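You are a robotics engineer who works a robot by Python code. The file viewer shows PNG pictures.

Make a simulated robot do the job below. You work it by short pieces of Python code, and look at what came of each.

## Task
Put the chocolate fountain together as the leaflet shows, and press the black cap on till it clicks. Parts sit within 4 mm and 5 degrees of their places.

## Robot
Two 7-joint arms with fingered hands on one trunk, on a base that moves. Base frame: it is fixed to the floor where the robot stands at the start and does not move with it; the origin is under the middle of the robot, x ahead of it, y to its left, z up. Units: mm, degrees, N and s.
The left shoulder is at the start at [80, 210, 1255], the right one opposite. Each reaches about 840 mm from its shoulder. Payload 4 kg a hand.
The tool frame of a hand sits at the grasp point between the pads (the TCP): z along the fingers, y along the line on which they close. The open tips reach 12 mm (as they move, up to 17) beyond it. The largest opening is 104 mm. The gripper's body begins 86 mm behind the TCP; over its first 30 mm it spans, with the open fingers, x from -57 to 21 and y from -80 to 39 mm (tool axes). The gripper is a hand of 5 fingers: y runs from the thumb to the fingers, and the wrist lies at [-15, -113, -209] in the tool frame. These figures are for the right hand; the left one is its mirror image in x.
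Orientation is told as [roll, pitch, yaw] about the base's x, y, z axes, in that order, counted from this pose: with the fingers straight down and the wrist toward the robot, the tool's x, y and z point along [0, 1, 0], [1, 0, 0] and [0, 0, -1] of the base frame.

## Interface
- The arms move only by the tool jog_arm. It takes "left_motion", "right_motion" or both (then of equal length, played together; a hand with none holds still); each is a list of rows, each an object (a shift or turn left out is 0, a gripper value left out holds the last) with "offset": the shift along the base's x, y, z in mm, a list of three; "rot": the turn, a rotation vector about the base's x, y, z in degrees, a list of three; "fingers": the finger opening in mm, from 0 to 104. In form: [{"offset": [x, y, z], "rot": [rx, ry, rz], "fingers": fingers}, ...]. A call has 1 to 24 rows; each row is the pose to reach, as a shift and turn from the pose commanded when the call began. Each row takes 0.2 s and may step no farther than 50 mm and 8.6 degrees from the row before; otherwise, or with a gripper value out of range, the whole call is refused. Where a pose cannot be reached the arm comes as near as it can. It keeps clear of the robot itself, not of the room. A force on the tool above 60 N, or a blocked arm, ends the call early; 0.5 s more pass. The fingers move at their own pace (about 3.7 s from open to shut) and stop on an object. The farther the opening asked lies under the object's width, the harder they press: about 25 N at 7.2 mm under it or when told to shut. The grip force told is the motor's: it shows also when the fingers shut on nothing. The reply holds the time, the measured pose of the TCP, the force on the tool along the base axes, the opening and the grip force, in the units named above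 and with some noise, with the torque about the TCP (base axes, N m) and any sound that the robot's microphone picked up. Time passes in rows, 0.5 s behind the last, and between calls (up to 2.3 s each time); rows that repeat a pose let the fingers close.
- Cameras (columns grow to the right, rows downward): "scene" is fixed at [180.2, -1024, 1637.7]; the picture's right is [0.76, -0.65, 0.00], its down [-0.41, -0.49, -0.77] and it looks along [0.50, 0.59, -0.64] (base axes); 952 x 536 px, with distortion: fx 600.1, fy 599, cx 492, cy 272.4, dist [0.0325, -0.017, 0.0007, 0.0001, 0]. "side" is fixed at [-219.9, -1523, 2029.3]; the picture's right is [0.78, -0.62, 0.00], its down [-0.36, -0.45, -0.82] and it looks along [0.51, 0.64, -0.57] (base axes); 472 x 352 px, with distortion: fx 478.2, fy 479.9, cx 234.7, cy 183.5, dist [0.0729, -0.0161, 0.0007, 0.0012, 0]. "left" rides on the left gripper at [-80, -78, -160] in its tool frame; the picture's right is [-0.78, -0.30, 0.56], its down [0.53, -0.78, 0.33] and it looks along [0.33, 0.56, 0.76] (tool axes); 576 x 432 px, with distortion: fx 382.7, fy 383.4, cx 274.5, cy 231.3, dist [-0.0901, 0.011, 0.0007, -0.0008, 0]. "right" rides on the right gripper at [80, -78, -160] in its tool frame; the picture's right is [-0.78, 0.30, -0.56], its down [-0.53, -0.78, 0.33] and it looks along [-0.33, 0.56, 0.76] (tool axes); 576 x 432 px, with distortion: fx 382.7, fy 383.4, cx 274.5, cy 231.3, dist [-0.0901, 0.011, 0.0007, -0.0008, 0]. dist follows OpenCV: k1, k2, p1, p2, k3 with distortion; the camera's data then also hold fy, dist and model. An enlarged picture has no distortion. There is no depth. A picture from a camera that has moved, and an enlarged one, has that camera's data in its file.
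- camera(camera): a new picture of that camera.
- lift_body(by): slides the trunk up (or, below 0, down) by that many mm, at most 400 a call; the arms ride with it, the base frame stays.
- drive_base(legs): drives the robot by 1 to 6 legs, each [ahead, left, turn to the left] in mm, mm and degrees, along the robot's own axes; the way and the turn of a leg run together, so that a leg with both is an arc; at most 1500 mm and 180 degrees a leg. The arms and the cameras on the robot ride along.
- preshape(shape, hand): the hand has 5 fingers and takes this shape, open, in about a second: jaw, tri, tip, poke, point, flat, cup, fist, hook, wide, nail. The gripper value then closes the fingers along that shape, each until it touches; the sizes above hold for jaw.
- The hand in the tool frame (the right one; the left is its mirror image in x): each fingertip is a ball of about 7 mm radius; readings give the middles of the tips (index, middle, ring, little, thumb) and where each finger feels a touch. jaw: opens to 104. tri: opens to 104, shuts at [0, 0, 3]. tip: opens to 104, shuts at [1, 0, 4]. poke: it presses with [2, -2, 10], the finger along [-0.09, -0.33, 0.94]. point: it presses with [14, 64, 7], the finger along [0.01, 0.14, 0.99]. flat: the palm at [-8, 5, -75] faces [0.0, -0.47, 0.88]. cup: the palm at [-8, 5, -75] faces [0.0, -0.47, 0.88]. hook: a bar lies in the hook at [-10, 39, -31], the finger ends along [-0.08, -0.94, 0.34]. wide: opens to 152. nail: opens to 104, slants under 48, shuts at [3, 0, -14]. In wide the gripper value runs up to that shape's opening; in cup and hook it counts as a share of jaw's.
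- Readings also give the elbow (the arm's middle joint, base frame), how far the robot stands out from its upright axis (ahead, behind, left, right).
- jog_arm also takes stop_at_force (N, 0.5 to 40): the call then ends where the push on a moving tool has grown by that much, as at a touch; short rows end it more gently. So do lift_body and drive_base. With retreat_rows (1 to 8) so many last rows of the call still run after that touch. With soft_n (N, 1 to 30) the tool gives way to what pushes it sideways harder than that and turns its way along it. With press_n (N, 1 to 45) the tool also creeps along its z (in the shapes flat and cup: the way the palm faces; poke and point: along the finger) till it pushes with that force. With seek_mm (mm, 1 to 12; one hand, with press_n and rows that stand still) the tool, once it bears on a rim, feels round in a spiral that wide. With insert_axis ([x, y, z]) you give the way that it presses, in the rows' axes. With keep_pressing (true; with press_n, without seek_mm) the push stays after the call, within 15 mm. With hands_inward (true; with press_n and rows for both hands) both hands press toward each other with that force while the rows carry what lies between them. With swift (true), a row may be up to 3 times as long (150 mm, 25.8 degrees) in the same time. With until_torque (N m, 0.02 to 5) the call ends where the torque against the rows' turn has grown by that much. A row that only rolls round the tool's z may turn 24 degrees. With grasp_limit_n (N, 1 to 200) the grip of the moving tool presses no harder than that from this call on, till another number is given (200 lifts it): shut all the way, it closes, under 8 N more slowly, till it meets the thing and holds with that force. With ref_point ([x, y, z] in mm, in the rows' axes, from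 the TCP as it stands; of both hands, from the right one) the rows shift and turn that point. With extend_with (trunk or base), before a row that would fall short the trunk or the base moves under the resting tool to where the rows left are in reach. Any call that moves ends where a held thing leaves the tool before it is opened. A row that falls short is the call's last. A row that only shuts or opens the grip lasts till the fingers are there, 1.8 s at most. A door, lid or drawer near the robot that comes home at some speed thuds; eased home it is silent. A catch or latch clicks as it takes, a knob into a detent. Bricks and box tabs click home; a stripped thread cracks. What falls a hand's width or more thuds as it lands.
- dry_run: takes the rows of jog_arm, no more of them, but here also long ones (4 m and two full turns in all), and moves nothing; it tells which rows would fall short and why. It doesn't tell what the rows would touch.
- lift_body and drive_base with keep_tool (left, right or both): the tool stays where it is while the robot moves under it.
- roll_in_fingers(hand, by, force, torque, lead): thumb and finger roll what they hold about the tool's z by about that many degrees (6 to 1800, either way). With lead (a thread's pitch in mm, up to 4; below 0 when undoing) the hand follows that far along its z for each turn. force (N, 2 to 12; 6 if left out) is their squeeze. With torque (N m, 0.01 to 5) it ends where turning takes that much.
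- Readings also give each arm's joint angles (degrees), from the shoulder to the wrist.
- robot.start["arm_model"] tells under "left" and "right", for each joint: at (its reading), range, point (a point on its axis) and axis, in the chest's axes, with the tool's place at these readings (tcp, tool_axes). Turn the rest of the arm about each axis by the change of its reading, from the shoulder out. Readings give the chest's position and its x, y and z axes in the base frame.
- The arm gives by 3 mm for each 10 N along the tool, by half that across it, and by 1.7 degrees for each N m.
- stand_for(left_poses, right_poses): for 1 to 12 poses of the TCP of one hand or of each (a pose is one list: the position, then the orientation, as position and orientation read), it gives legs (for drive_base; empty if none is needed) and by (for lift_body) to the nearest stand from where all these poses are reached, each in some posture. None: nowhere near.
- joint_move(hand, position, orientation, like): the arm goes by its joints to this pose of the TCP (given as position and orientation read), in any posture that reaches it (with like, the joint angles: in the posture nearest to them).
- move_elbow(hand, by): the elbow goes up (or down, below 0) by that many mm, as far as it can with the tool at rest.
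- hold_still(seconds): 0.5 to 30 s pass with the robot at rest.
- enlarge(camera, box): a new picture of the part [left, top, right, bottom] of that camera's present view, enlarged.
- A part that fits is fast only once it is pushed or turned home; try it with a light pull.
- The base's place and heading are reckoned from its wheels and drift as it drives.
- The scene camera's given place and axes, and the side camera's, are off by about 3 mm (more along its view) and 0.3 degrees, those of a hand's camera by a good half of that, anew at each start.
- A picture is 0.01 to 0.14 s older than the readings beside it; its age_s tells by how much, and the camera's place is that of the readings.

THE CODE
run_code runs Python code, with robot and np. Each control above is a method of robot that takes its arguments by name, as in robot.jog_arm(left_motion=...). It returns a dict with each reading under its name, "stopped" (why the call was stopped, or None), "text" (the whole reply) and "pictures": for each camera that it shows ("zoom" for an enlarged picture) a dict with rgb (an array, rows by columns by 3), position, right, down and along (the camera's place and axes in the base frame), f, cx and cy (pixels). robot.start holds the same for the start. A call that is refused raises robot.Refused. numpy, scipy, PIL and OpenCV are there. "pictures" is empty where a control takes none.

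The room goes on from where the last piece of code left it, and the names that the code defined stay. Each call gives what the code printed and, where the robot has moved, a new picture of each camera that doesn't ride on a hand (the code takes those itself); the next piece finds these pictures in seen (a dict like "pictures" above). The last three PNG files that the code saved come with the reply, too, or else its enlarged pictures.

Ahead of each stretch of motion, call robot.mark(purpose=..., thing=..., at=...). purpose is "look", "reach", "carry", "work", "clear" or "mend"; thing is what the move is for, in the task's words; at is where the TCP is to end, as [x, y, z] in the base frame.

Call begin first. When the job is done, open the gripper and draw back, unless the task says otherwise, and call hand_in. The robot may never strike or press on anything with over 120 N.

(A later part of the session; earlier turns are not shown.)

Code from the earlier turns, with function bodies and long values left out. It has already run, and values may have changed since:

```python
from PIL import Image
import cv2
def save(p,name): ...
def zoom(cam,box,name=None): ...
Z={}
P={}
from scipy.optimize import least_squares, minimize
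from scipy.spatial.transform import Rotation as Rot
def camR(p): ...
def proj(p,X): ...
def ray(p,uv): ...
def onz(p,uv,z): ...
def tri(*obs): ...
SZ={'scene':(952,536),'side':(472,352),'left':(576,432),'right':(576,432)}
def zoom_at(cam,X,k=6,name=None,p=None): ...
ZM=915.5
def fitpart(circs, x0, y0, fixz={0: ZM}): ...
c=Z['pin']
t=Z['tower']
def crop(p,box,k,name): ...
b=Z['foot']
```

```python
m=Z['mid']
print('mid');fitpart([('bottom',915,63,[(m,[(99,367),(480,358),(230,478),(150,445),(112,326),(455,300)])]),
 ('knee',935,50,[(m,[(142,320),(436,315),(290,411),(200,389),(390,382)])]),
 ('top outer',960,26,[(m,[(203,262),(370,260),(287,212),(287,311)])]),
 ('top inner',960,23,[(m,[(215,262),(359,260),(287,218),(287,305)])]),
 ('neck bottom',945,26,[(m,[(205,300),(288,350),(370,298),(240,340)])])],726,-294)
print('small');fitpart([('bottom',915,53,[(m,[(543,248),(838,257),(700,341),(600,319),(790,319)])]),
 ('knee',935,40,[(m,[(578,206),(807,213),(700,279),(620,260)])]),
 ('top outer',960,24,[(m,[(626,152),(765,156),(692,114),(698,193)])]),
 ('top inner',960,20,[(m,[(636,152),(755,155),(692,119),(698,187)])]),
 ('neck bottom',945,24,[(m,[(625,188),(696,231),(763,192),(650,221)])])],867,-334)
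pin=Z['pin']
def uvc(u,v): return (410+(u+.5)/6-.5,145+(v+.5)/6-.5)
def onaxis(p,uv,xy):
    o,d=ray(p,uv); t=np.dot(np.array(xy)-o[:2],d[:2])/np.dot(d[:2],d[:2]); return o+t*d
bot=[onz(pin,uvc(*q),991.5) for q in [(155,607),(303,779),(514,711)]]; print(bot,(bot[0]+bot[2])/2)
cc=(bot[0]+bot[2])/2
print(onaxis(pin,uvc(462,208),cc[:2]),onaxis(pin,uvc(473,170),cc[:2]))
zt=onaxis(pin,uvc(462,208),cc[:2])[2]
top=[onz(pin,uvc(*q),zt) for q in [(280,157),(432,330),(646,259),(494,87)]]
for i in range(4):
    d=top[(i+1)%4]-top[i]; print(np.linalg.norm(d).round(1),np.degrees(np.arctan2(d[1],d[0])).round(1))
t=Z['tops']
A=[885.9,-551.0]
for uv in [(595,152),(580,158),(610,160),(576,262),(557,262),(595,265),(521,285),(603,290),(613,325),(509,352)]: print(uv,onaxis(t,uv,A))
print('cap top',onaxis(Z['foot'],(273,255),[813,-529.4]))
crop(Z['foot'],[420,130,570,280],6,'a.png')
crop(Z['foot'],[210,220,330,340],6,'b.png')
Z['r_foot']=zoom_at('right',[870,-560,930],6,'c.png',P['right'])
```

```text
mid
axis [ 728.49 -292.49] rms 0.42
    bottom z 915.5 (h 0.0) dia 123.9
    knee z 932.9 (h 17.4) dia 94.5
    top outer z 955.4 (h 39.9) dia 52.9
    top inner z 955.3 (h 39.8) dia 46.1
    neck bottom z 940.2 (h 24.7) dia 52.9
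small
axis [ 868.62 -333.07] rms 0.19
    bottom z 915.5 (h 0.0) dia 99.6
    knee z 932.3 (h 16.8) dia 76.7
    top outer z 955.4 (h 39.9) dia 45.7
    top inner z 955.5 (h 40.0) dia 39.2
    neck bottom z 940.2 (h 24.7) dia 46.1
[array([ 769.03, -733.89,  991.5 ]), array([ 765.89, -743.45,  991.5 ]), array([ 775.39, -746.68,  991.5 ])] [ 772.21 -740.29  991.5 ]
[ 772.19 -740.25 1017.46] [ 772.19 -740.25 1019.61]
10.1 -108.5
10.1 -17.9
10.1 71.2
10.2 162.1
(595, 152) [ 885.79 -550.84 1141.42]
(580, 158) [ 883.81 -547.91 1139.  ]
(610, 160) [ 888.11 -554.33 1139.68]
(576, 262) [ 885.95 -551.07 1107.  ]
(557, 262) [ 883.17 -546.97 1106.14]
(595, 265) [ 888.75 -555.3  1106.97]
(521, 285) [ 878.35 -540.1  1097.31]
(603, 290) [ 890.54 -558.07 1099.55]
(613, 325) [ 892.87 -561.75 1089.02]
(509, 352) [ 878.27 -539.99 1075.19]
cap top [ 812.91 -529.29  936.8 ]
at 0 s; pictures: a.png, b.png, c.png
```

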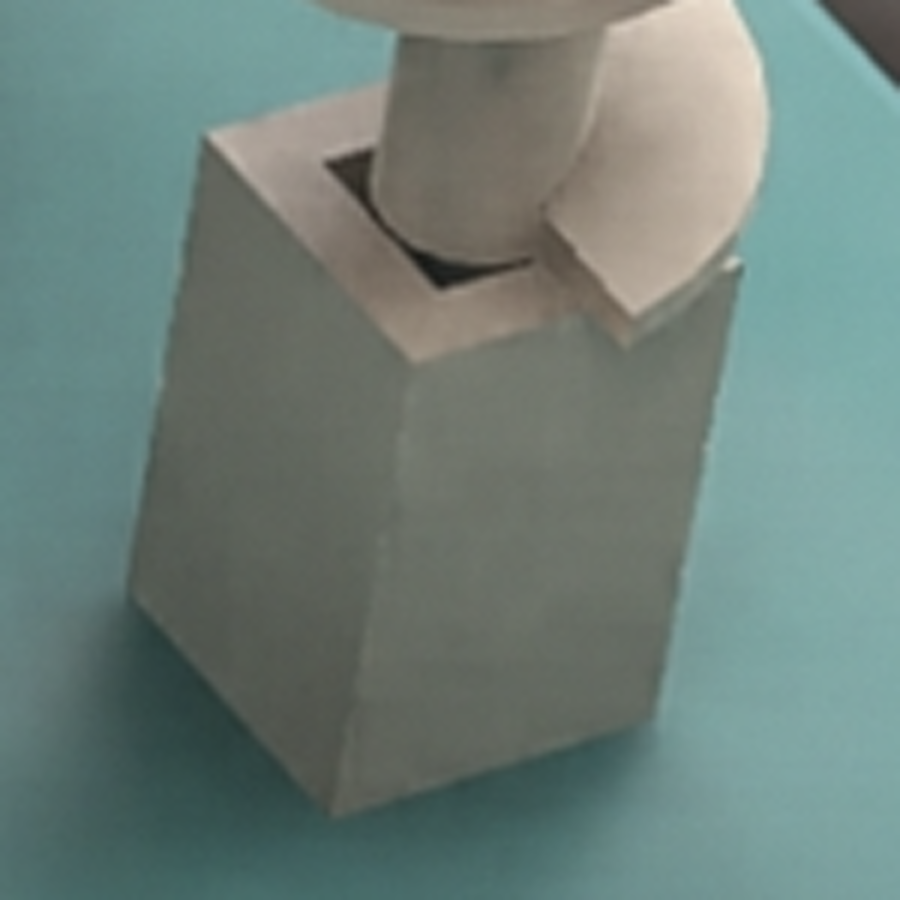

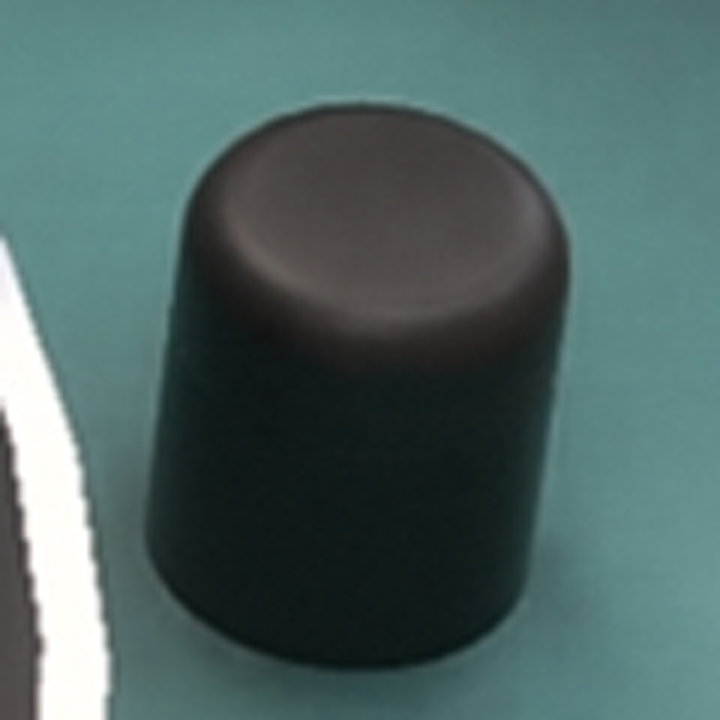

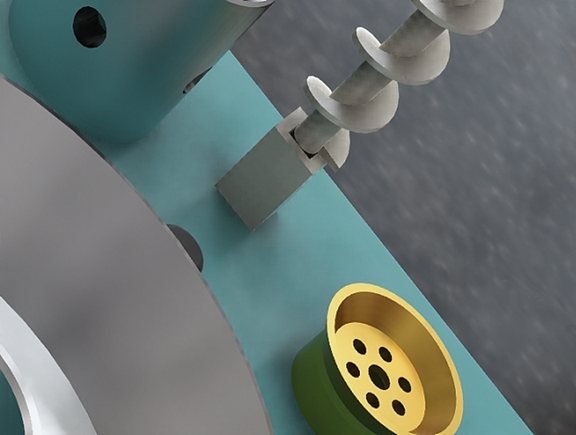

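```python
b=Z['foot']
def uv2(u,v): return (420+(u+.5)/6-.5,130+(v+.5)/6-.5)
for pts,z in [([(128,594),(335,819),(655,720)],ZM),([(206,135),(414,362),(743,262)],ZM+28),([(325,161),(441,289),(532,261)],ZM+28)]:
    q=[onz(b,uv2(*p),z) for p in pts]
    print([ (np.linalg.norm(q[i+1]-q[i]).round(1),np.degrees(np.arctan2(*(q[i+1]-q[i])[1::-1])).round(1)) for i in range(2)],(q[0]+q[2])/2)
zoom('scene',[170,170,390,340],'a.png')
zoom('side',[0,200,240,352],'b.png')
print('edge',[onz(P['scene'],uv,909) for uv in [(335,153),(400,300),(503,535)]])
print('cabinet floor',[onz(P['scene'],uv,0) for uv in [(393,395)]], onz(P['side'],(182,272),0),onz(P['left'],(385,331),0))
print('robot base',[onz(P['scene'],uv,280) for uv in [(160,458),(235,464),(275,530)]])
R0=np.array([[0,1,0],[1,0,0],[0,0,-1]],float).T
def Rof(o): return Rot.from_euler('xyz',o,degrees=True).as_matrix()@R0
def oof(R): return Rot.from_matrix(R@R0.T).as_euler('xyz',degrees=True)
poses=[[683,-480,938,0,0,-17],[772,-740,1002,0,0,-17],[886,-551,1125,0,0,-17],[772,-740,1240,0,0,-17],[772,-740,1430,0,0,-25],[578,-690,952,45,0,-70],[772,-740,1270,45,0,-70],[772,-740,1068,45,0,-70],[728,-292,952,45,0,-30],[868,-333,958,0,0,0],[837,-610,940,0,0,-17],[813,-529,935,0,0,-17]]
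r=robot.stand_for(right_poses=poses); print(r['text'])
```

```text
[(np.float64(18.7), np.float64(-105.9)), (np.float64(18.8), np.float64(-16.9))] [ 886.31 -550.57  915.5 ]
[(np.float64(18.9), np.float64(-106.9)), (np.float64(19.1), np.float64(-16.8))] [ 888.57 -549.01  943.5 ]
[(np.float64(10.6), np.float64(-107.3)), (np.float64(5.3), np.float64(-16.5))] [ 886.11 -548.19  943.5 ]
edge [array([751.57, 259.59, 909.  ]), array([ 571.39, -304.38,  909.  ]), array([ 428.69, -751.15,  909.  ])]
cabinet floor [array([772.62, 202.04,   0.  ])] [786.62 239.91  -0.  ] [792.96 223.2    0.  ]
robot base [array([107.17, 207.65, 280.  ]), array([245.34,  66.11, 280.  ]), array([ 247.92, -163.42,  280.  ])]
legs: [[300.0, -225.0, 0.0]]
by: 100.0
at 0 s; pictures: scene, side, a.png, b.png
```

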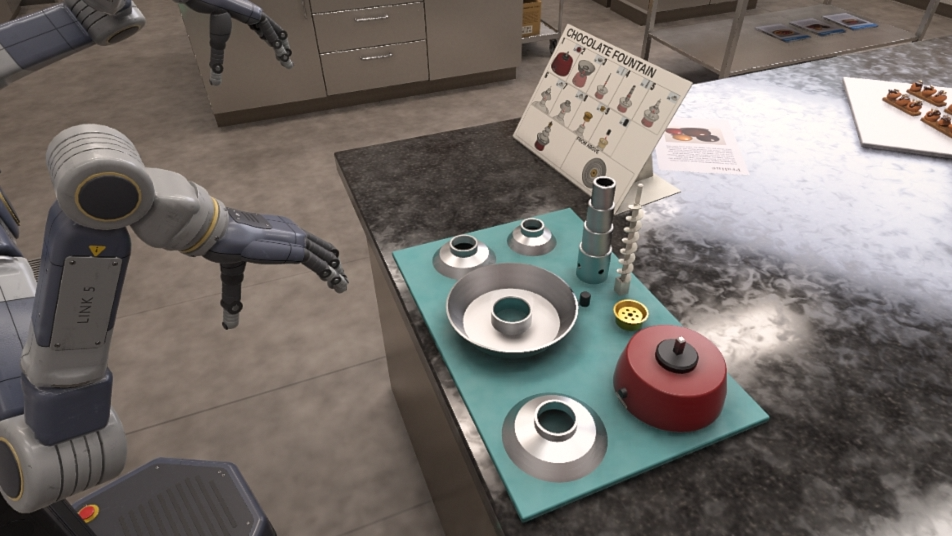

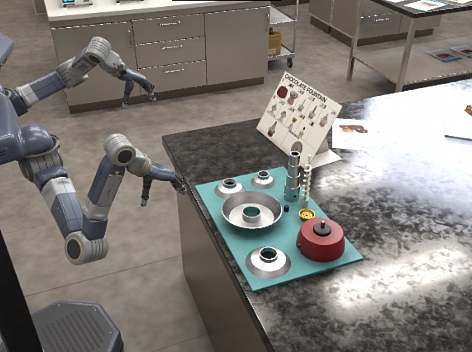

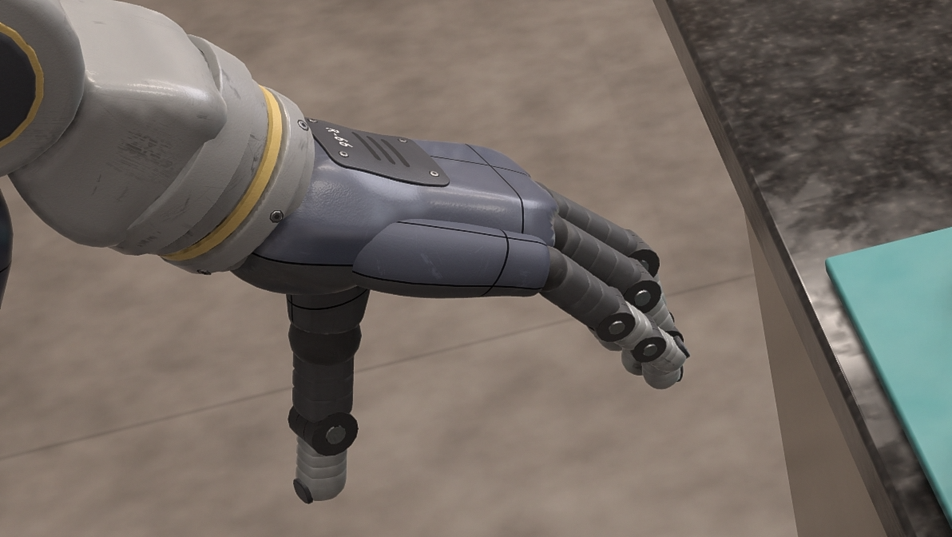

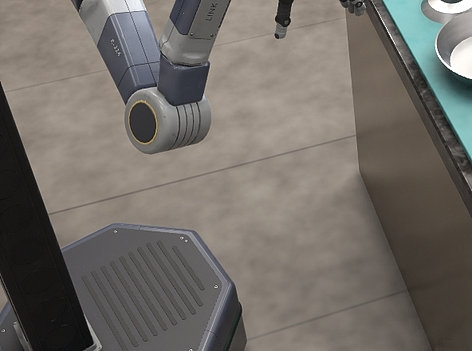

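```python
AM=robot.start['arm_model']
def fk(h,q):
    m=AM[h]; R=np.eye(3); t=np.zeros(3); pts=[];axs=[]
    for i in range(7):
        a=np.array(m['axis'][i]);a/=np.linalg.norm(a); p=np.array(m['point'][i])
        pts.append(R@p+t); axs.append(R@a)
        Ri=cv2.Rodrigues(a*np.radians(q[i]-m['at'][i]))[0]
        t=R@(p-Ri@p)+t; R=R@Ri
    return R@np.array(m['tcp'])+t, R@np.array(m['tool_axes']).T, np.array(pts), np.array(axs)
def ik(h,p,R,q0,w=0.02):
    rg=np.array(AM[h]['range']); mid=rg.mean(1); hw=(rg[:,1]-rg[:,0])/2
    def f(q):
        pp,RR,_,_=fk(h,q); return np.r_[pp-p,cv2.Rodrigues(RR@R.T)[0].ravel()*300,w*50*((q-mid)/hw)**3]
    s=least_squares(f,np.clip(q0,rg[:,0]+.5,rg[:,1]-.5),bounds=(rg[:,0],rg[:,1]),max_nfev=60)
    return s.x,np.linalg.norm(s.fun[:6]),np.minimum(s.x-rg[:,0],rg[:,1]-s.x).min()
def Rz(a): return Rot.from_euler('z',a,degrees=True).as_matrix()
def test(stand,poses,h='right'):
    x,y,hd,up=stand; C=Rz(hd); c=np.array([x,y,1254.3+up])+C@np.array([2.7,0,0]); q=np.array(AM[h]['at'])
    for P_ in poses:
        q,e,mg=ik(h,C.T@(np.array(P_[:3])-c),C.T@Rof(P_[3:]),q)
        pts=fk(h,q)[2]
        print(P_,'err %.1f margin %.0f'%(e,mg),q.round(0),'elbow',(C@pts[3]+c).round(0),'wrist',(C@pts[5]+c).round(0))
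def al(a,l): return (Rz(-17.7)@np.array([a,l,0]))[:2]
for a,l,hd,up in [(285,-200,-17.7,100),(285,-120,-17.7,120)]:
    print(a,l,al(a,l)); test([*al(a,l),hd,up],poses)
```

```text
285 -200 [ 210.7  -277.18]
[683, -480, 938, 0, 0, -17] err 0.0 margin 43 [ 25.  30. -70.  88.   1. -72.  48.] elbow [ 315. -611. 1091.] wrist [ 570. -461. 1147.]
[772, -740, 1002, 0, 0, -17] err 0.0 margin 55 [ 31.  53. -48.  57.  32. -60.   8.] elbow [ 365. -682. 1162.] wrist [ 659. -721. 1211.]
[886, -551, 1125, 0, 0, -17] err 0.0 margin 38 [ -3.  71. -35.  40.  19. -71.  25.] elbow [ 491. -581. 1243.] wrist [ 773. -532. 1334.]
[772, -740, 1240, 0, 0, -17] err 0.0 margin 21 [ 14.  71. -10.  61.  15. -94.  -3.] elbow [ 456. -650. 1239.] wrist [ 659. -721. 1449.]
[772, -740, 1430, 0, 0, -25] err 0.0 margin 15 [   7.  103.    2.   34.   -2. -100.   -1.] elbow [ 493. -622. 1405.] wrist [ 663. -706. 1639.]
[578, -690, 952, 45, 0, -70] err 0.0 margin 44 [-25. -16.  36. 103.  11. -34.  57.] elbow [ 123. -501. 1072.] wrist [ 390. -638. 1089.]
[772, -740, 1270, 45, 0, -70] err 0.0 margin 35 [-17.  63.  41.  86. -23. -80.  34.] elbow [ 484. -489. 1205.] wrist [ 584. -688. 1407.]
[772, -740, 1068, 45, 0, -70] err 0.0 margin 63 [-28.  44.  63.  80. -11. -52.  25.] elbow [ 419. -447. 1133.] wrist [ 584. -688. 1205.]
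[728, -292, 952, 45, 0, -30] err 0.0 margin 52 [-55.  14.  21.  78. -11. -36.  66.] elbow [ 264. -460. 1060.] wrist [ 550. -373. 1089.]
[868, -333, 958, 0, 0, 0] err 0.0 margin 19 [-31.  61. -16.  21.  -1. -47.  26.] elbow [ 473. -449. 1194.] wrist [ 754. -348. 1167.]
[837, -610, 940, 0, 0, -17] err 0.0 margin 39 [-14.  48.  19.  41. -15. -51.   2.] elbow [ 436. -506. 1142.] wrist [ 724. -591. 1149.]
[813, -529, 935, 0, 0, -17] err 0.0 margin 50 [-23.  40.  13.  52. -17. -56.  14.] elbow [ 402. -480. 1114.] wrist [ 700. -510. 1144.]
285 -120 [ 235.02 -200.97]
[683, -480, 938, 0, 0, -17] err 0.0 margin 51 [ 45.  23. -75.  90.   3. -64.  33.] elbow [ 283. -534. 1098.] wrist [ 570. -461. 1147.]
[772, -740, 1002, 0, 0, -17] err 0.0 margin 45 [ 35.  54. -44.  47.  38. -55.  -6.] elbow [ 378. -619. 1186.] wrist [ 659. -721. 1211.]
[886, -551, 1125, 0, 0, -17] err 0.0 margin 44 [ 10.  69. -46.  46.  30. -68.  22.] elbow [ 485. -566. 1256.] wrist [ 773. -532. 1334.]
[772, -740, 1240, 0, 0, -17] err 0.0 margin 26 [ 23.  71. -11.  55.  21. -89. -11.] elbow [ 455. -609. 1259.] wrist [ 659. -721. 1449.]
[772, -740, 1430, 0, 0, -25] err 0.0 margin 18 [ 17. 102.   0.  31.   6. -97.  -7.] elbow [ 494. -591. 1419.] wrist [ 663. -706. 1639.]
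[578, -690, 952, 45, 0, -70] err 0.0 margin 51 [-41. -15.  65.  93.  36. -34.  32.] elbow [ 162. -442. 1088.] wrist [ 390. -638. 1089.]
[772, -740, 1270, 45, 0, -70] err 0.0 margin 40 [-14.  72.  60.  81. -26. -75.  15.] elbow [ 531. -424. 1272.] wrist [ 584. -688. 1407.]
[772, -740, 1068, 45, 0, -70] err 0.0 margin 54 [-19.  65.  93.  73. -14. -49. -13.] elbow [ 519. -397. 1249.] wrist [ 584. -688. 1205.]
[728, -292, 952, 45, 0, -30] err 0.0 margin 14 [-69.  70. 133.  84.   9. -48. -60.] elbow [ 416. -190. 1287.] wrist [ 550. -373. 1089.]
[868, -333, 958, 0, 0, 0] err 0.0 margin 37 [-47.  71. 103.  39. -73. -32. -22.] elbow [ 488. -269. 1281.] wrist [ 754. -348. 1167.]
[837, -610, 940, 0, 0, -17] err 0.0 margin 37 [-19.  68. 101.  39. -59. -35. -40.] elbow [ 527. -397. 1266.] wrist [ 724. -591. 1149.]
[813, -529, 935, 0, 0, -17] err 0.0 margin 49 [-37.  64.  98.  55. -49. -37. -38.] elbow [ 495. -314. 1244.] wrist [ 700. -510. 1144.]
at 0 s; pictures: none, as the robot has not moved
```

```python
S=robot.start
def show(r,keys=('stopped','right_position','right_orientation','right_wrist_force','right_torque','right_finger_gap','right_grip_force')):
    global S
    S=r
    print('\n'.join(l for l in r['text'].split('\n') if not l.startswith('left_') and not l.startswith('chest') and not l.startswith('stands') and not l.startswith('trunk')))
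tgt=al(295,-150); d=np.r_[tgt-np.array([-0.1,-3.2]),0]; th=-18.0
leg=(Rz(-0.3-th/2)@d)[:2]/np.sinc(np.radians(th/2)/np.pi); print(leg)
robot.mark(purpose='reach',thing='bowl',at=[683,-480,940])
r=robot.lift_body(by=90); print(r['stopped'])
r=robot.drive_base(legs=[[float(leg[0]),float(leg[1]),th]]); print(r['text']); S=r
r=robot.preshape(shape='tri',hand='right'); show(r)
for c in ['left','right']:
    P[c+'1']=robot.camera(camera=c)['pictures'][c]
save(P['left1'],'a.png'); save(P['right1'],'b.png')
```

```text
[ 268.62 -191.91]
None
time: 4.0
left_position: [700.3, -430.5, 1358.9]
left_orientation: [0.0, 0.0, -18.0]
left_wrist_force: [-0.3, -0.4, 0.5]
left_torque: [-0.01, -0.01, 0.01]
left_finger_gap: 103.7
left_grip_force: 0.1
left_shape: jaw
left_fingertips: [[-5.4, 58.5, 3.6], [10.9, 58.7, 4.0], [28.5, 60.2, -0.3], [42.3, 57.5, -18.4], [-0.1, -58.5, 1.8]]
left_joint angles: [-0.5, 104.8, -59.9, 75.8, 58.9, -111.3, 64.2]
left_elbow: [664.7, -133.7, 1411.5]
right_position: [404.4, -781.0, 1263.9]
right_orientation: [0.0, 0.0, -17.9]
right_wrist_force: [-0.5, -0.2, -0.2]
right_torque: [0.01, -0.01, 0.01]
right_finger_gap: 103.9
right_grip_force: 0.0
right_shape: jaw
right_fingertips: [[5.9, 58.3, 2.6], [-11.2, 58.2, 3.2], [-27.9, 59.3, -0.2], [-43.2, 57.1, -18.9], [-0.3, -58.5, 2.6]]
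right_joint angles: [88.6, 65.6, -28.1, 105.3, 74.7, -115.5, -6.4]
right_elbow: [167.5, -709.6, 1204.8]
trunk travel left (down, up): [-719.0, 121.0]
robot x, y, heading: [241.7, -233.5, -18.0]
stands out: [575.0, 270.0, 294.0, 541.0]
chest position: [240.3, -233.3, 1344.3]
chest axes: [[0.9514, -0.3079, -0.0002], [0.3079, 0.9514, 0.0], [0.0002, -0.0001, 1.0]]
time: 4.9
right_position: [408.1, -784.5, 1261.0]
right_orientation: [0.0, 0.1, -18.0]
right_wrist_force: [0.0, 0.5, -0.2]
right_torque: [-0.02, 0.02, 0.01]
right_finger_gap: 102.4
right_grip_force: 0.1
right_shape: tri
right_fingertips: [[7.4, 57.9, 2.9], [-8.7, 59.2, 4.3], [-24.2, -8.2, -51.5], [-35.9, -8.6, -55.3], [-0.3, -58.5, 2.6]]
right_joint angles: [88.5, 65.5, -28.3, 105.1, 74.5, -115.3, -6.5]
right_elbow: [166.1, -708.4, 1203.8]
robot x, y, heading: [241.8, -233.7, -18.0]
at 5 s; pictures: scene, side, a.png, b.png
```

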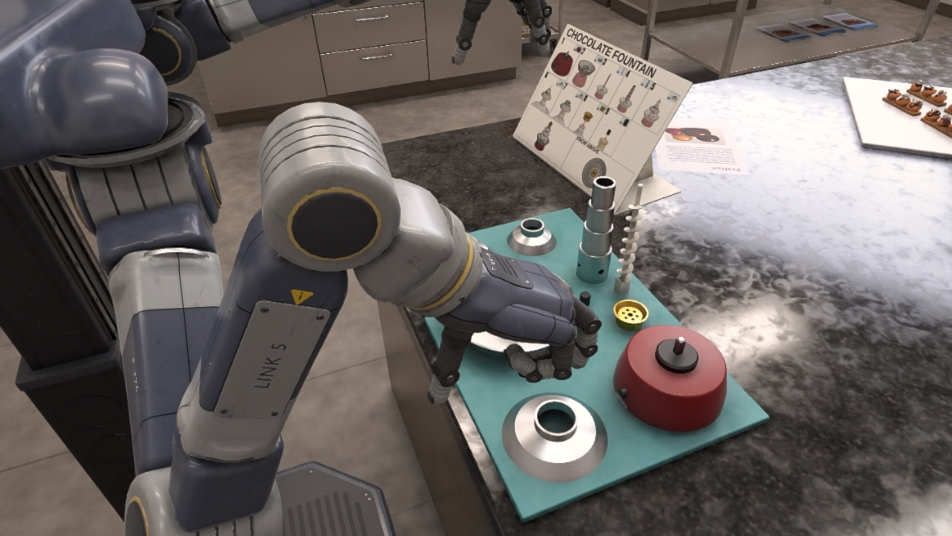

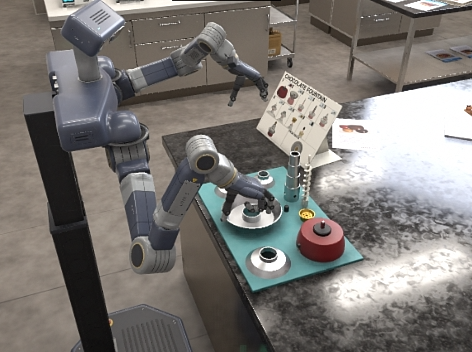

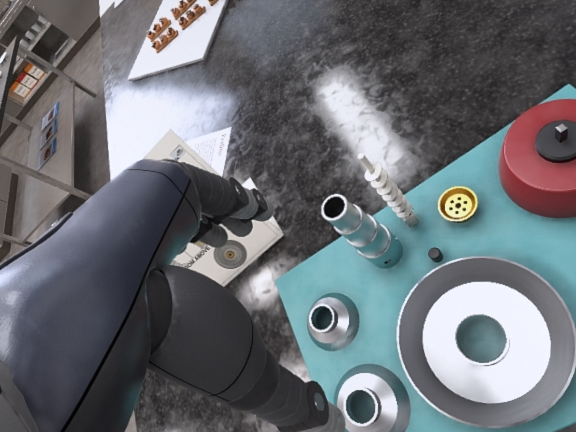

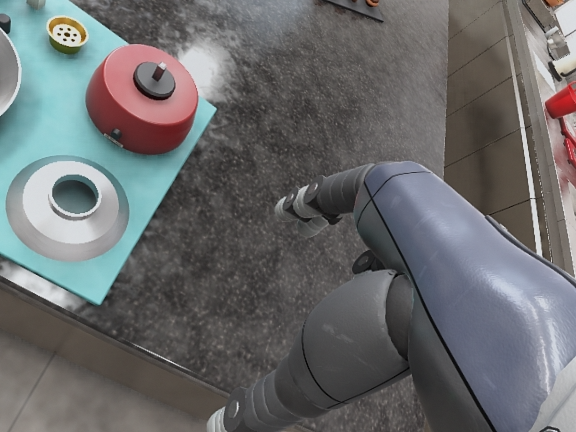

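```python
def circ(c,r,n=120,a0=0,a1=360):
    a=np.radians(np.linspace(a0,a1,n,endpoint=False)); return np.c_[c[0]+r*np.cos(a),c[1]+r*np.sin(a),np.full(n,c[2])]
def gradimg(p,s):
    a=np.asarray(p['rgb']).astype(np.float32)
    a=np.sqrt(a+10)*16
    a=cv2.GaussianBlur(a,(0,0),s); return cv2.Sobel(a,cv2.CV_32F,1,0,ksize=3)/8,cv2.Sobel(a,cv2.CV_32F,0,1,ksize=3)/8
def samp(im,uv):
    return cv2.remap(im,uv[:,0].astype(np.float32)[None],uv[:,1].astype(np.float32)[None],cv2.INTER_LINEAR,borderMode=cv2.BORDER_CONSTANT)[0]
def ringscore(p,G,c,rings,sc=1.0,cap=12):
    s=0
    for rg in rings:
        dz,r=rg[:2]; a0,a1=(rg[2],rg[3]) if len(rg)>2 else (0,360)
        cc=np.array(c)+[0,0,dz]
        uv=proj(p,circ(cc,r*sc,120,a0,a1)); t=np.gradient(uv,axis=0); n=np.c_[t[:,1],-t[:,0]]; n/=np.linalg.norm(n,axis=1)[:,None]
        g=samp(G[0],uv)*n[:,:1]+samp(G[1],uv)*n[:,1:]; g=np.linalg.norm(g,axis=1); s+=np.mean(np.log1p(g/cap*4))
    return s
def fitring(p,c,rings,search=8,step=0.8):
    c=np.array(c,float); G=gradimg(p,1.5); best=(-1,None)
    for dx in np.arange(-search,search+.01,step):
        for dy in np.arange(-search,search+.01,step):
            s=ringscore(p,G,c+[dx,dy,0],rings)
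            if s>best[0]: best=(s,[dx,dy])
    G=gradimg(p,1.0); x0=np.array([*best[1],0.])
    o=minimize(lambda v:-ringscore(p,G,c+[v[0],v[1],0],rings,1+v[2]/50),x0,method='Nelder-Mead',options=dict(initial_simplex=np.vstack([x0,x0+np.eye(3)*.4]),xatol=.01,fatol=1e-4))
    return c+[o.x[0],o.x[1],0],1+o.x[2]/50,-o.fun/len(rings)
def draw(p,items,name=None,k=1,box=None):
    a=np.asarray(p['rgb']).astype(np.uint8).copy()
    if k!=1: a=cv2.resize(a,None,fx=k,fy=k,interpolation=cv2.INTER_CUBIC)
    for it in items:
        pts,col=it if isinstance(it,tuple) else (it,(255,0,0))
        for u,v in (proj(p,pts)+.5)*k-.5:
            if abs(u)<1e4 and abs(v)<1e4: cv2.circle(a,(int(round(u*16)),int(round(v*16))),14,col,-1,cv2.LINE_AA,4)
    if box is not None: a=a[box[1]*k:box[3]*k,box[0]*k:box[2]*k]
    if name: Image.fromarray(a).save(name)
    return a
def tile(ims,name,cols=3,h=330):
    ims=[cv2.resize(i,(int(i.shape[1]*h/i.shape[0]),h),interpolation=cv2.INTER_AREA if i.shape[0]>h else cv2.INTER_CUBIC) for i in ims]
    rows=[np.hstack(ims[i:i+cols]) for i in range(0,len(ims),cols)]; W=max(r.shape[1] for r in rows)
    Image.fromarray(np.vstack([np.pad(r,((0,0),(0,W-r.shape[1]),(0,0))) for r in rows])).save(name)
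F={'big':([577.6,-690.6,955.5],[(0,30.1),(0,26.65)]),'mid':([728.5,-292.5,955.5],[(0,26.45),(0,23.05)]),'small':([868.6,-333.1,955.5],[(0,22.9),(0,19.6)]),
   'hub':([683.4,-480.1,944.2],[(0,34.45),(0,31.8)]),'crown':([836.8,-610.3,939.7],[(0,29.2),(0,25.65),(-7.7,4.55)]),'tower':([884,-482.5,1115.3],[(0,15.1)]),
   'boss':([772.2,-740.3,991.5],[(0,27.3),(-2.4,30)])}
OBS=[];ims=[]
def observe(cam,tag,names,search=8):
    p=robot.camera(camera=cam)['pictures'][cam]
    for n in names:
        z=zoom_at(cam,F[n][0],5 if cam!='scene' else 6,None,p); c,sc,s=fitring(z,*F[n],search=search)
        print(tag,n,c,c-F[n][0],'scale %.3f score %.2f'%(sc,s)); OBS.append((tag,cam,n,z,proj(z,c)[0]))
        ims.append(draw(z,[circ(c+[0,0,rg[0]],rg[1]*sc,40) for rg in F[n][1]]))
observe('left','L1',['mid','small','hub','crown','tower','boss'])
observe('right','R1',['big','crown','boss'])
tile(ims,'a.png')
```

```text
L1 mid [ 734.79 -298.03  955.5 ] [ 6.29 -5.53  0.  ] scale 0.998 score 2.76
L1 small [ 875.05 -338.7   955.5 ] [ 6.45 -5.6   0.  ] scale 1.001 score 2.88
L1 hub [ 689.97 -484.9   944.2 ] [ 6.57 -4.8   0.  ] scale 1.009 score 1.98
L1 crown [ 844.03 -614.98  939.7 ] [ 7.23 -4.68  0.  ] scale 1.003 score 2.80
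L1 tower [ 889.91 -487.06 1115.3 ] [ 5.91 -4.56  0.  ] scale 0.983 score 3.40
L1 boss [ 772.49 -746.47  991.5 ] [ 0.29 -6.17  0.  ] scale 1.004 score 0.68
R1 big [ 582.46 -693.62  955.5 ] [ 4.86 -3.02  0.  ] scale 0.996 score 2.80
R1 crown [ 842.03 -613.56  939.7 ] [ 5.23 -3.26  0.  ] scale 1.001 score 2.61
R1 boss [ 777.17 -746.92  991.5 ] [ 4.97 -6.62  0.  ] scale 1.001 score 1.80
at 5 s; pictures: a.png
```

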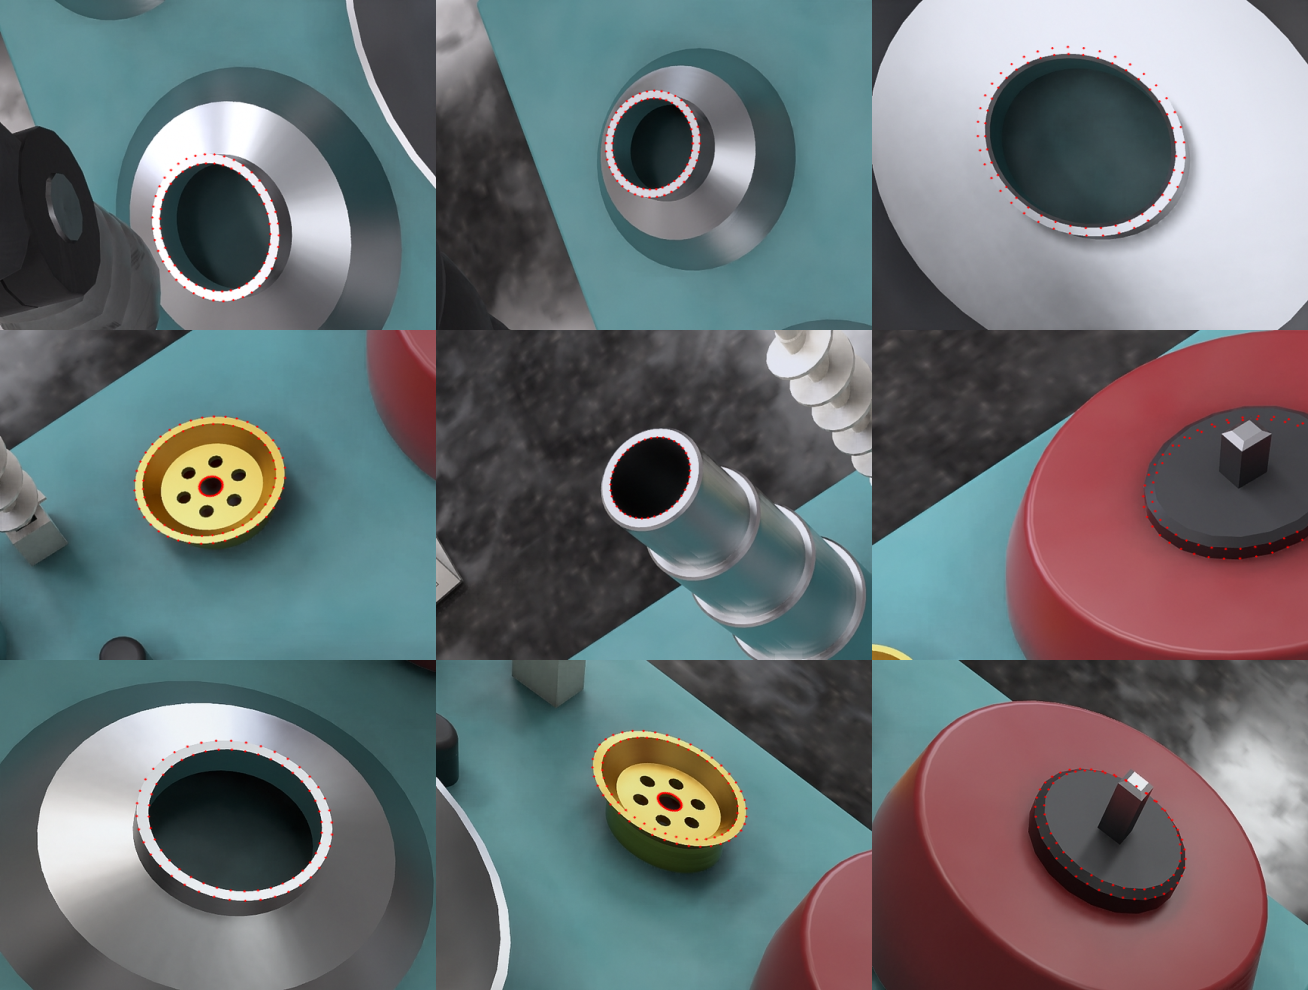

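```python
OBS=[o for o in OBS if o[2]!='boss']
Z['L1pin']=zoom_at('left',[778,-744,1010],6); Z['R1pin']=zoom_at('right',[778,-744,1010],6)
Z['L1cap']=zoom_at('left',[819,-534,925],6); Z['L1aug']=zoom_at('left',[892,-555,1130],6); Z['L1foot']=zoom_at('left',[892,-555,930],6)
def handcam(h,pos,ori):
    R=Rof(ori); s=1 if h=='right' else -1
    p=dict(P[h]); R00=Rof([0,0,0]); 
    p['position']=np.array(pos)+R@np.array([80*s,-78,-160])
    for k in ['right','down','along']: p[k]=R@R00.T@P[h][k]
    return p
def chest(): return np.array(S['chest position']),np.array(S['chest axes']).T
def ikb(h,pose,q0=None):
    c,C=chest(); q0=np.array(S[h+'_joint angles']) if q0 is None else q0
    q,e,m=ik(h,C.T@(np.array(pose[:3])-c),C.T@Rof(pose[3:]),q0); pts=fk(h,q)[2]
    return q,e,m,C@pts[3]+c,C@pts[5]+c
for pose in [[800,-30,1300,0,-30,-55],[780,0,1300,0,-30,-50],[760,30,1300,0,-25,-45],[760,30,1280,-15,-20,-40],[760,30,1280,-25,-10,-40],[740,30,1280,-30,0,-40],[740,30,1280,-30,-10,-50]]:
    p=handcam('left',pose[:3],pose[3:]); print(pose,p['position'].round(0),proj(p,[[778,-744,z] for z in (980,1220,1420)]+[[891,-555,1130],[819,-533,925]]).round(0).tolist()); print('   ',[np.round(a) for a in ikb('left',pose)])
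print('leaflet',tri((P['scene'],(513,136)),(P['left'],(251,94))), onz(P['scene'],(568,24),1150),onz(P['scene'],(692,85),1150))
```

```text
[800, -30, 1300, 0, -30, -55] [ 650.   45. 1400.] [[569.0, 87.0], [518.0, -33.0], [460.0, -155.0], [459.0, 96.0], [550.0, 187.0]]
    [array([ 65.,  58., -20.,  93.,  88., -96., -31.]), np.float64(0.0), np.float64(19.0), array([ 540.,  127., 1168.]), array([ 696.,  145., 1425.])]
[780, 0, 1300, 0, -30, -50] [ 624.   62. 1400.] [[596.0, 70.0], [548.0, -54.0], [491.0, -181.0], [480.0, 78.0], [568.0, 172.0]]
    [array([  65.,   55.,  -11.,   97.,   83., -103.,  -30.]), np.float64(0.0), np.float64(12.0), array([ 537.,  115., 1155.]), array([ 661.,  165., 1425.])]
[760, 30, 1300, 0, -25, -45] [ 606.   71. 1412.] [[608.0, 27.0], [568.0, -107.0], [519.0, -255.0], [489.0, 33.0], [571.0, 131.0]]
    [array([ 84.,  61., -30.,  99.,  94., -94., -25.]), np.float64(0.0), np.float64(21.0), array([ 476.,  180., 1187.]), array([ 635.,  176., 1442.])]
[760, 30, 1280, -15, -20, -40] [ 635.   88. 1418.] [[561.0, 79.0], [557.0, -54.0], [548.0, -205.0], [462.0, 57.0], [512.0, 165.0]]
    [array([ 83.,  63., -34.,  91.,  98., -97., -20.]), np.float64(0.0), np.float64(18.0), array([ 480.,  184., 1196.]), array([ 671.,  195., 1428.])]
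[760, 30, 1280, -25, -10, -40] [ 674.   96. 1443.] [[503.0, 82.0], [524.0, -44.0], [547.0, -197.0], [422.0, 48.0], [450.0, 158.0]]
    [array([  69.,   65.,  -21.,   80.,   90., -114.,  -13.]), np.float64(0.0), np.float64(1.0), array([ 540.,  153., 1201.]), array([ 716.,  200., 1441.])]
[740, 30, 1280, -30, 0, -40] [ 687.   88. 1459.] [[469.0, 54.0], [507.0, -72.0], [556.0, -238.0], [396.0, 12.0], [411.0, 126.0]]
    [array([  74.,   71.,  -33.,   78.,   98., -114.,   -6.]), np.float64(0.0), np.float64(1.0), array([ 525.,  181., 1233.]), array([ 729.,  193., 1454.])]
[740, 30, 1280, -30, -10, -50] [ 679.  119. 1442.] [[412.0, 97.0], [423.0, -15.0], [432.0, -144.0], [340.0, 67.0], [373.0, 167.0]]
    [array([  85.,   79.,  -54.,   73.,  122., -101.,  -24.]), np.float64(0.0), np.float64(14.0), array([ 482.,  217., 1276.]), array([ 739.,  214., 1431.])]
leaflet (array([1143.3,   30.8,  916.7]), [0.2, 0.2]) [1344.8    55.92 1150.  ] [1256.87 -379.47 1150.  ]
at 5 s; pictures: 051_zoom.png, 053_zoom.png, 055_zoom.png
```

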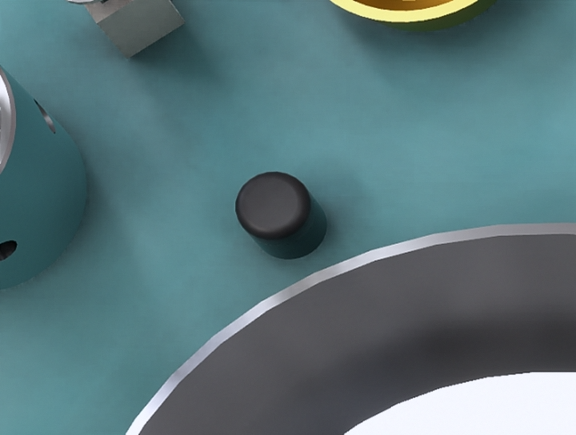

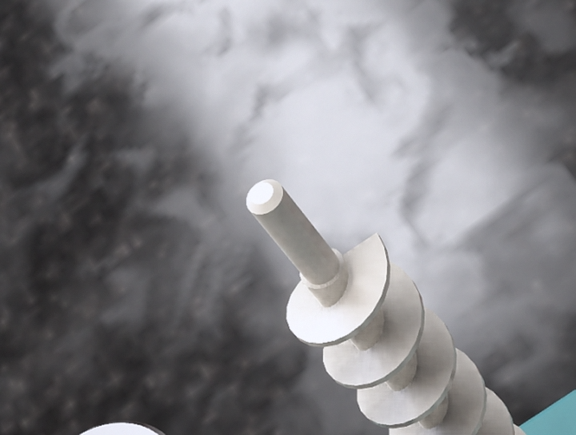

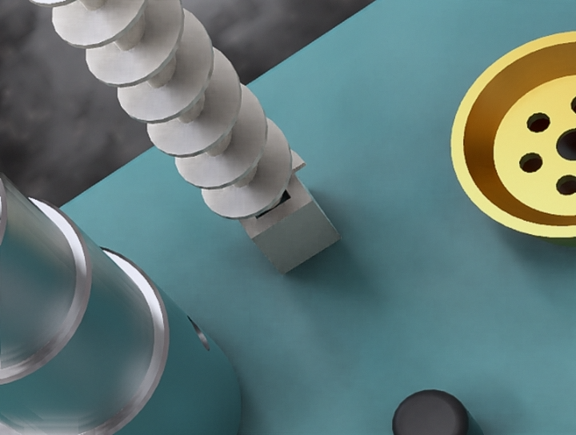

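```python
c,C=chest(); q0=np.array(S['left_joint angles']); rg=np.array(AM['left']['range'])
pts=np.array([[778,-744,z] for z in (980,1220,1420)])
def f(q,verbose=False):
    p_,R_,js,_=fk('left',q); pos=C@p_+c; R=C@R_; u,s_,vt=np.linalg.svd(R); R=u@vt; o=oof(R); cam=handcam('left',pos,o); cam['dist']=None; uv=proj(cam,pts)
    h=lambda x:np.maximum(x,0)
    res=np.r_[h(uv[:,0]-550),h(320-uv[:,0]),h(15-uv[:,1]),h(uv[:,1]-350),h(-90-pos[1]),h(1150-pos[2]),h(pos[0]-900),h(1150-(C@js[3]+c)[2]),0.1*(cam['position']-[740,-30,1330]),0.25*(q-q0)]
    if verbose: print(pos,o,cam['position'],uv.round(0).tolist(),q,C@js[3]+c)
    return res
s=least_squares(f,np.array([65,58,-20,93,88,-96,-31.]),bounds=(rg[:,0]+15,rg[:,1]-15)); f(s.x,True); print(s.cost)
s=least_squares(f,np.clip(q0,rg[:,0]+16,rg[:,1]-16),bounds=(rg[:,0]+15,rg[:,1]-15)); f(s.x,True); print(s.cost)
tile([np.asarray(Z['L1pin']['rgb']),np.asarray(Z['R1pin']['rgb'])],'a.png',2,435)
```

```text
[ 804.83  -91.35 1297.74] [-86.73  22.49 -21.2 ] [ 825.51   67.08 1409.8 ] [[327.0, 270.0], [431.0, 251.0], [550.0, 229.0]] [  57.11   53.03  -20.95   75.91   98.14 -100.     50.54] [ 553.09   92.53 1149.72]
410.170300598893
[ 804.84  -91.35 1297.74] [-86.74  22.5  -21.2 ] [ 825.52   67.08 1409.8 ] [[327.0, 270.0], [431.0, 251.0], [550.0, 229.0]] [  57.11   53.03  -20.95   75.91   98.14 -100.     50.55] [ 553.09   92.53 1149.72]
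410.170298989809
at 5 s; pictures: a.png
```

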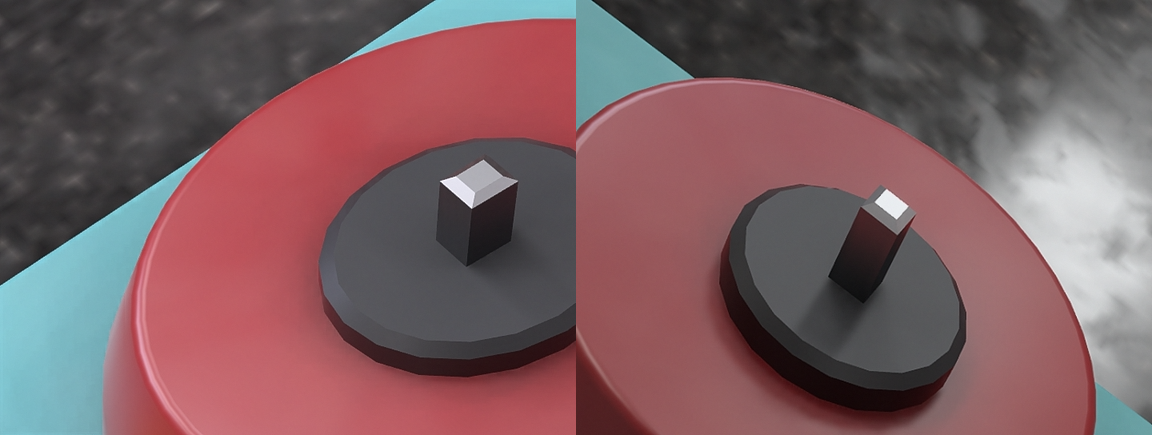

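```python
from scipy.interpolate import PchipInterpolator
from scipy.spatial.transform import Slerp
def cur(h='right'): return np.array(S[h+'_position'],float),np.array(S[h+'_orientation'],float)
def mkrows(way,h='right',n=None,fingers=None,step=38,astep=6.5,blend=40,ease=True):
    # way: list of (pos,ori or None); corners are rounded
    p0,o0=cur(h); Ps=[p0];Rs=[Rof(o0)]
    for p,o in way: Ps.append(np.array(p,float)); Rs.append(Rs[-1] if o is None else Rof(o))
    Ps=np.array(Ps); RR=Rot.from_matrix(np.array(Rs))
    L=[max(np.linalg.norm(Ps[i+1]-Ps[i]),np.degrees((RR[i+1]*RR[i].inv()).magnitude())*step/astep,1e-3) for i in range(len(way))]
    s=np.r_[0,np.cumsum(L)]
    if n is None: n=max(1,int(np.ceil(s[-1]/step)))+(1 if ease else 0)
    if ease and n>2:
        w=np.ones(n); w[0]=w[-1]=.45
        if n>5: w[1]=w[-2]=.85
    else: w=np.ones(n)
    t=np.cumsum(w)/w.sum()*s[-1]; t[-1]=s[-1]
    lin=lambda x:np.array([np.interp(x,s,Ps[:,k]) for k in range(3)])
    def pos(x):
        for i in range(1,len(s)-1):
            b=min(blend,L[i-1]/2,L[i]/2)
            if abs(x-s[i])<b:
                u=(x-s[i]+b)/(2*b); return (1-u)**2*lin(s[i]-b)+2*u*(1-u)*Ps[i]+u*u*lin(s[i]+b)
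        return lin(x)
    sl=Slerp(s,RR); rows=[]
    for x in t:
        row={'offset':[round(float(a),2) for a in pos(x)-p0],'rot':[round(float(a),3) for a in (sl(min(x,s[-1]))*RR[0].inv()).as_rotvec(degrees=True)]}
        if fingers is not None: row['fingers']=float(fingers)
        rows.append(row)
    return rows
def go(way,**kw):
    mk={k:kw.pop(k) for k in list(kw) if k in('n','fingers','step','astep','blend','ease')}
    r=robot.jog_arm(right_motion=mkrows(way,**mk),**kw); show(r); return r
r=robot.camera(camera='right'); print(r.keys())
Lr=mkrows([([805,-91,1298],[-87,22,-21])],'left',n=14); Rr=mkrows([([689,-484,1030],[0,0,-18])],n=14,fingers=95)
d=robot.dry_run(left_motion=Lr,right_motion=Rr); print(d['text'])
```

```text
dict_keys(['stopped', 'text', 'taken', 'pictures'])
every row is in reach
left fingertips at the last pose, as now bent (base frame): [[855.0, -112.0, 1283.0], [850.0, -110.0, 1267.0], [847.0, -104.0, 1251.0], [847.0, -82.0, 1239.0], [752.0, -72.0, 1321.0]]
right fingertips at the last pose, as now bent (base frame): [[744.0, -492.0, 1028.0], [740.0, -509.0, 1027.0], [671.0, -503.0, 1082.0], [667.0, -513.0, 1086.0], [630.0, -464.0, 1029.0]]
at 5 s; pictures: scene, side
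```

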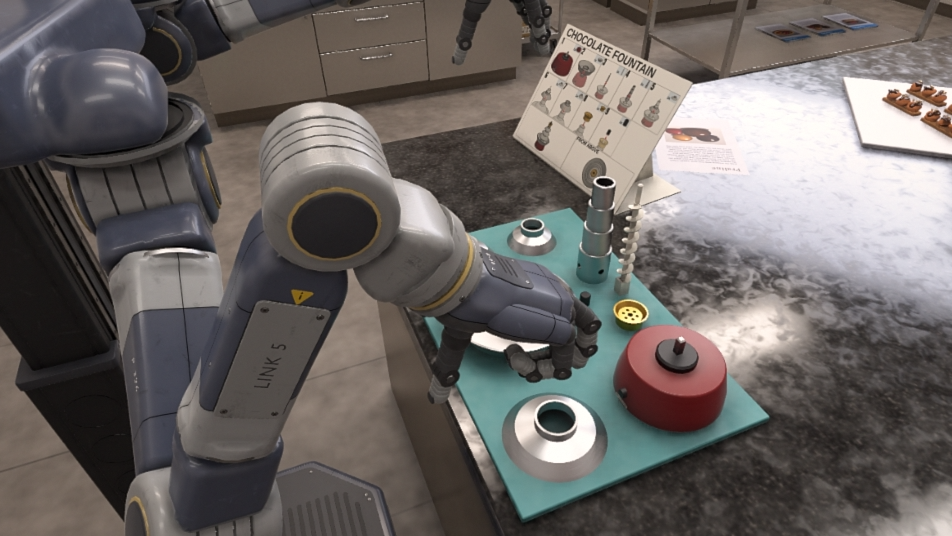

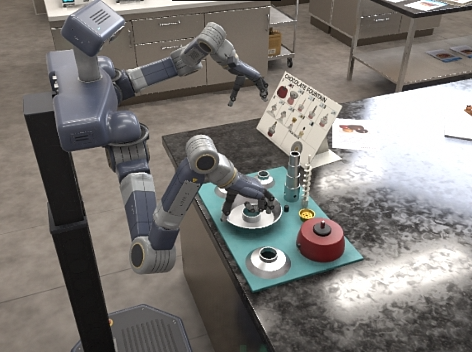

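```python
robot.mark(purpose='reach',thing='bowl',at=[689,-484,940])
Lr=mkrows([([805,-91,1298],[-87,22,-21])],'left',n=14); Rr=mkrows([([689,-484,1000],[0,0,-18])],n=14,fingers=90)
r=robot.jog_arm(left_motion=Lr,right_motion=Rr); print(r['text']); S=r
def hp(cam): return robot.camera(camera=cam)['pictures'][cam]
P['left2']=hp('left');P['right2']=hp('right')
tile([np.asarray(P['left2']['rgb']),np.asarray(P['right2']['rgb'])],'a.png',2,432)
```

```text
time: 8.9
left_position: [805.4, -89.8, 1298.8]
left_orientation: [-87.2, 21.8, -20.9]
left_wrist_force: [1.1, 0.5, -1.1]
left_torque: [0.01, 0.01, 0.01]
left_finger_gap: 103.7
left_grip_force: 0.1
left_shape: jaw
left_fingertips: [[-5.4, 58.5, 3.6], [10.9, 58.7, 4.0], [28.5, 60.2, -0.3], [42.3, 57.5, -18.4], [-0.1, -58.5, 1.8]]
left_joint angles: [62.4, 54.4, -28.6, 77.2, 103.6, -95.7, 50.4]
left_elbow: [540.5, 114.5, 1156.7]
right_position: [684.5, -481.5, 1001.1]
right_orientation: [-0.1, 0.1, -18.0]
right_wrist_force: [-0.4, 0.1, -0.6]
right_torque: [-0.02, -0.01, 0.04]
right_finger_gap: 89.5
right_grip_force: 0.1
right_shape: tri
right_fingertips: [[8.0, 51.4, 3.8], [-8.8, 52.1, 3.6], [-25.0, -6.9, -55.0], [-36.7, -8.7, -62.1], [0.4, -53.1, 3.1]]
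right_joint angles: [38.0, 38.0, -76.7, 102.3, 11.7, -82.5, 46.7]
right_elbow: [337.4, -618.4, 1104.9]
left joints allow a turn about the tool's z of: [110.0, -80.0]
right joints allow a turn about the tool's z of: [60.0, -210.0]
trunk travel left (down, up): [-719.0, 121.0]
robot x, y, heading: [241.8, -233.7, -18.0]
stands out: [575.0, 270.0, 581.0, 409.0]
chest position: [243.9, -232.9, 1343.1]
chest axes: [[0.9514, -0.3079, -0.0024], [0.3079, 0.9514, -0.0007], [0.0025, 0.0, 1.0]]
at 9 s; pictures: scene, side, a.png
```

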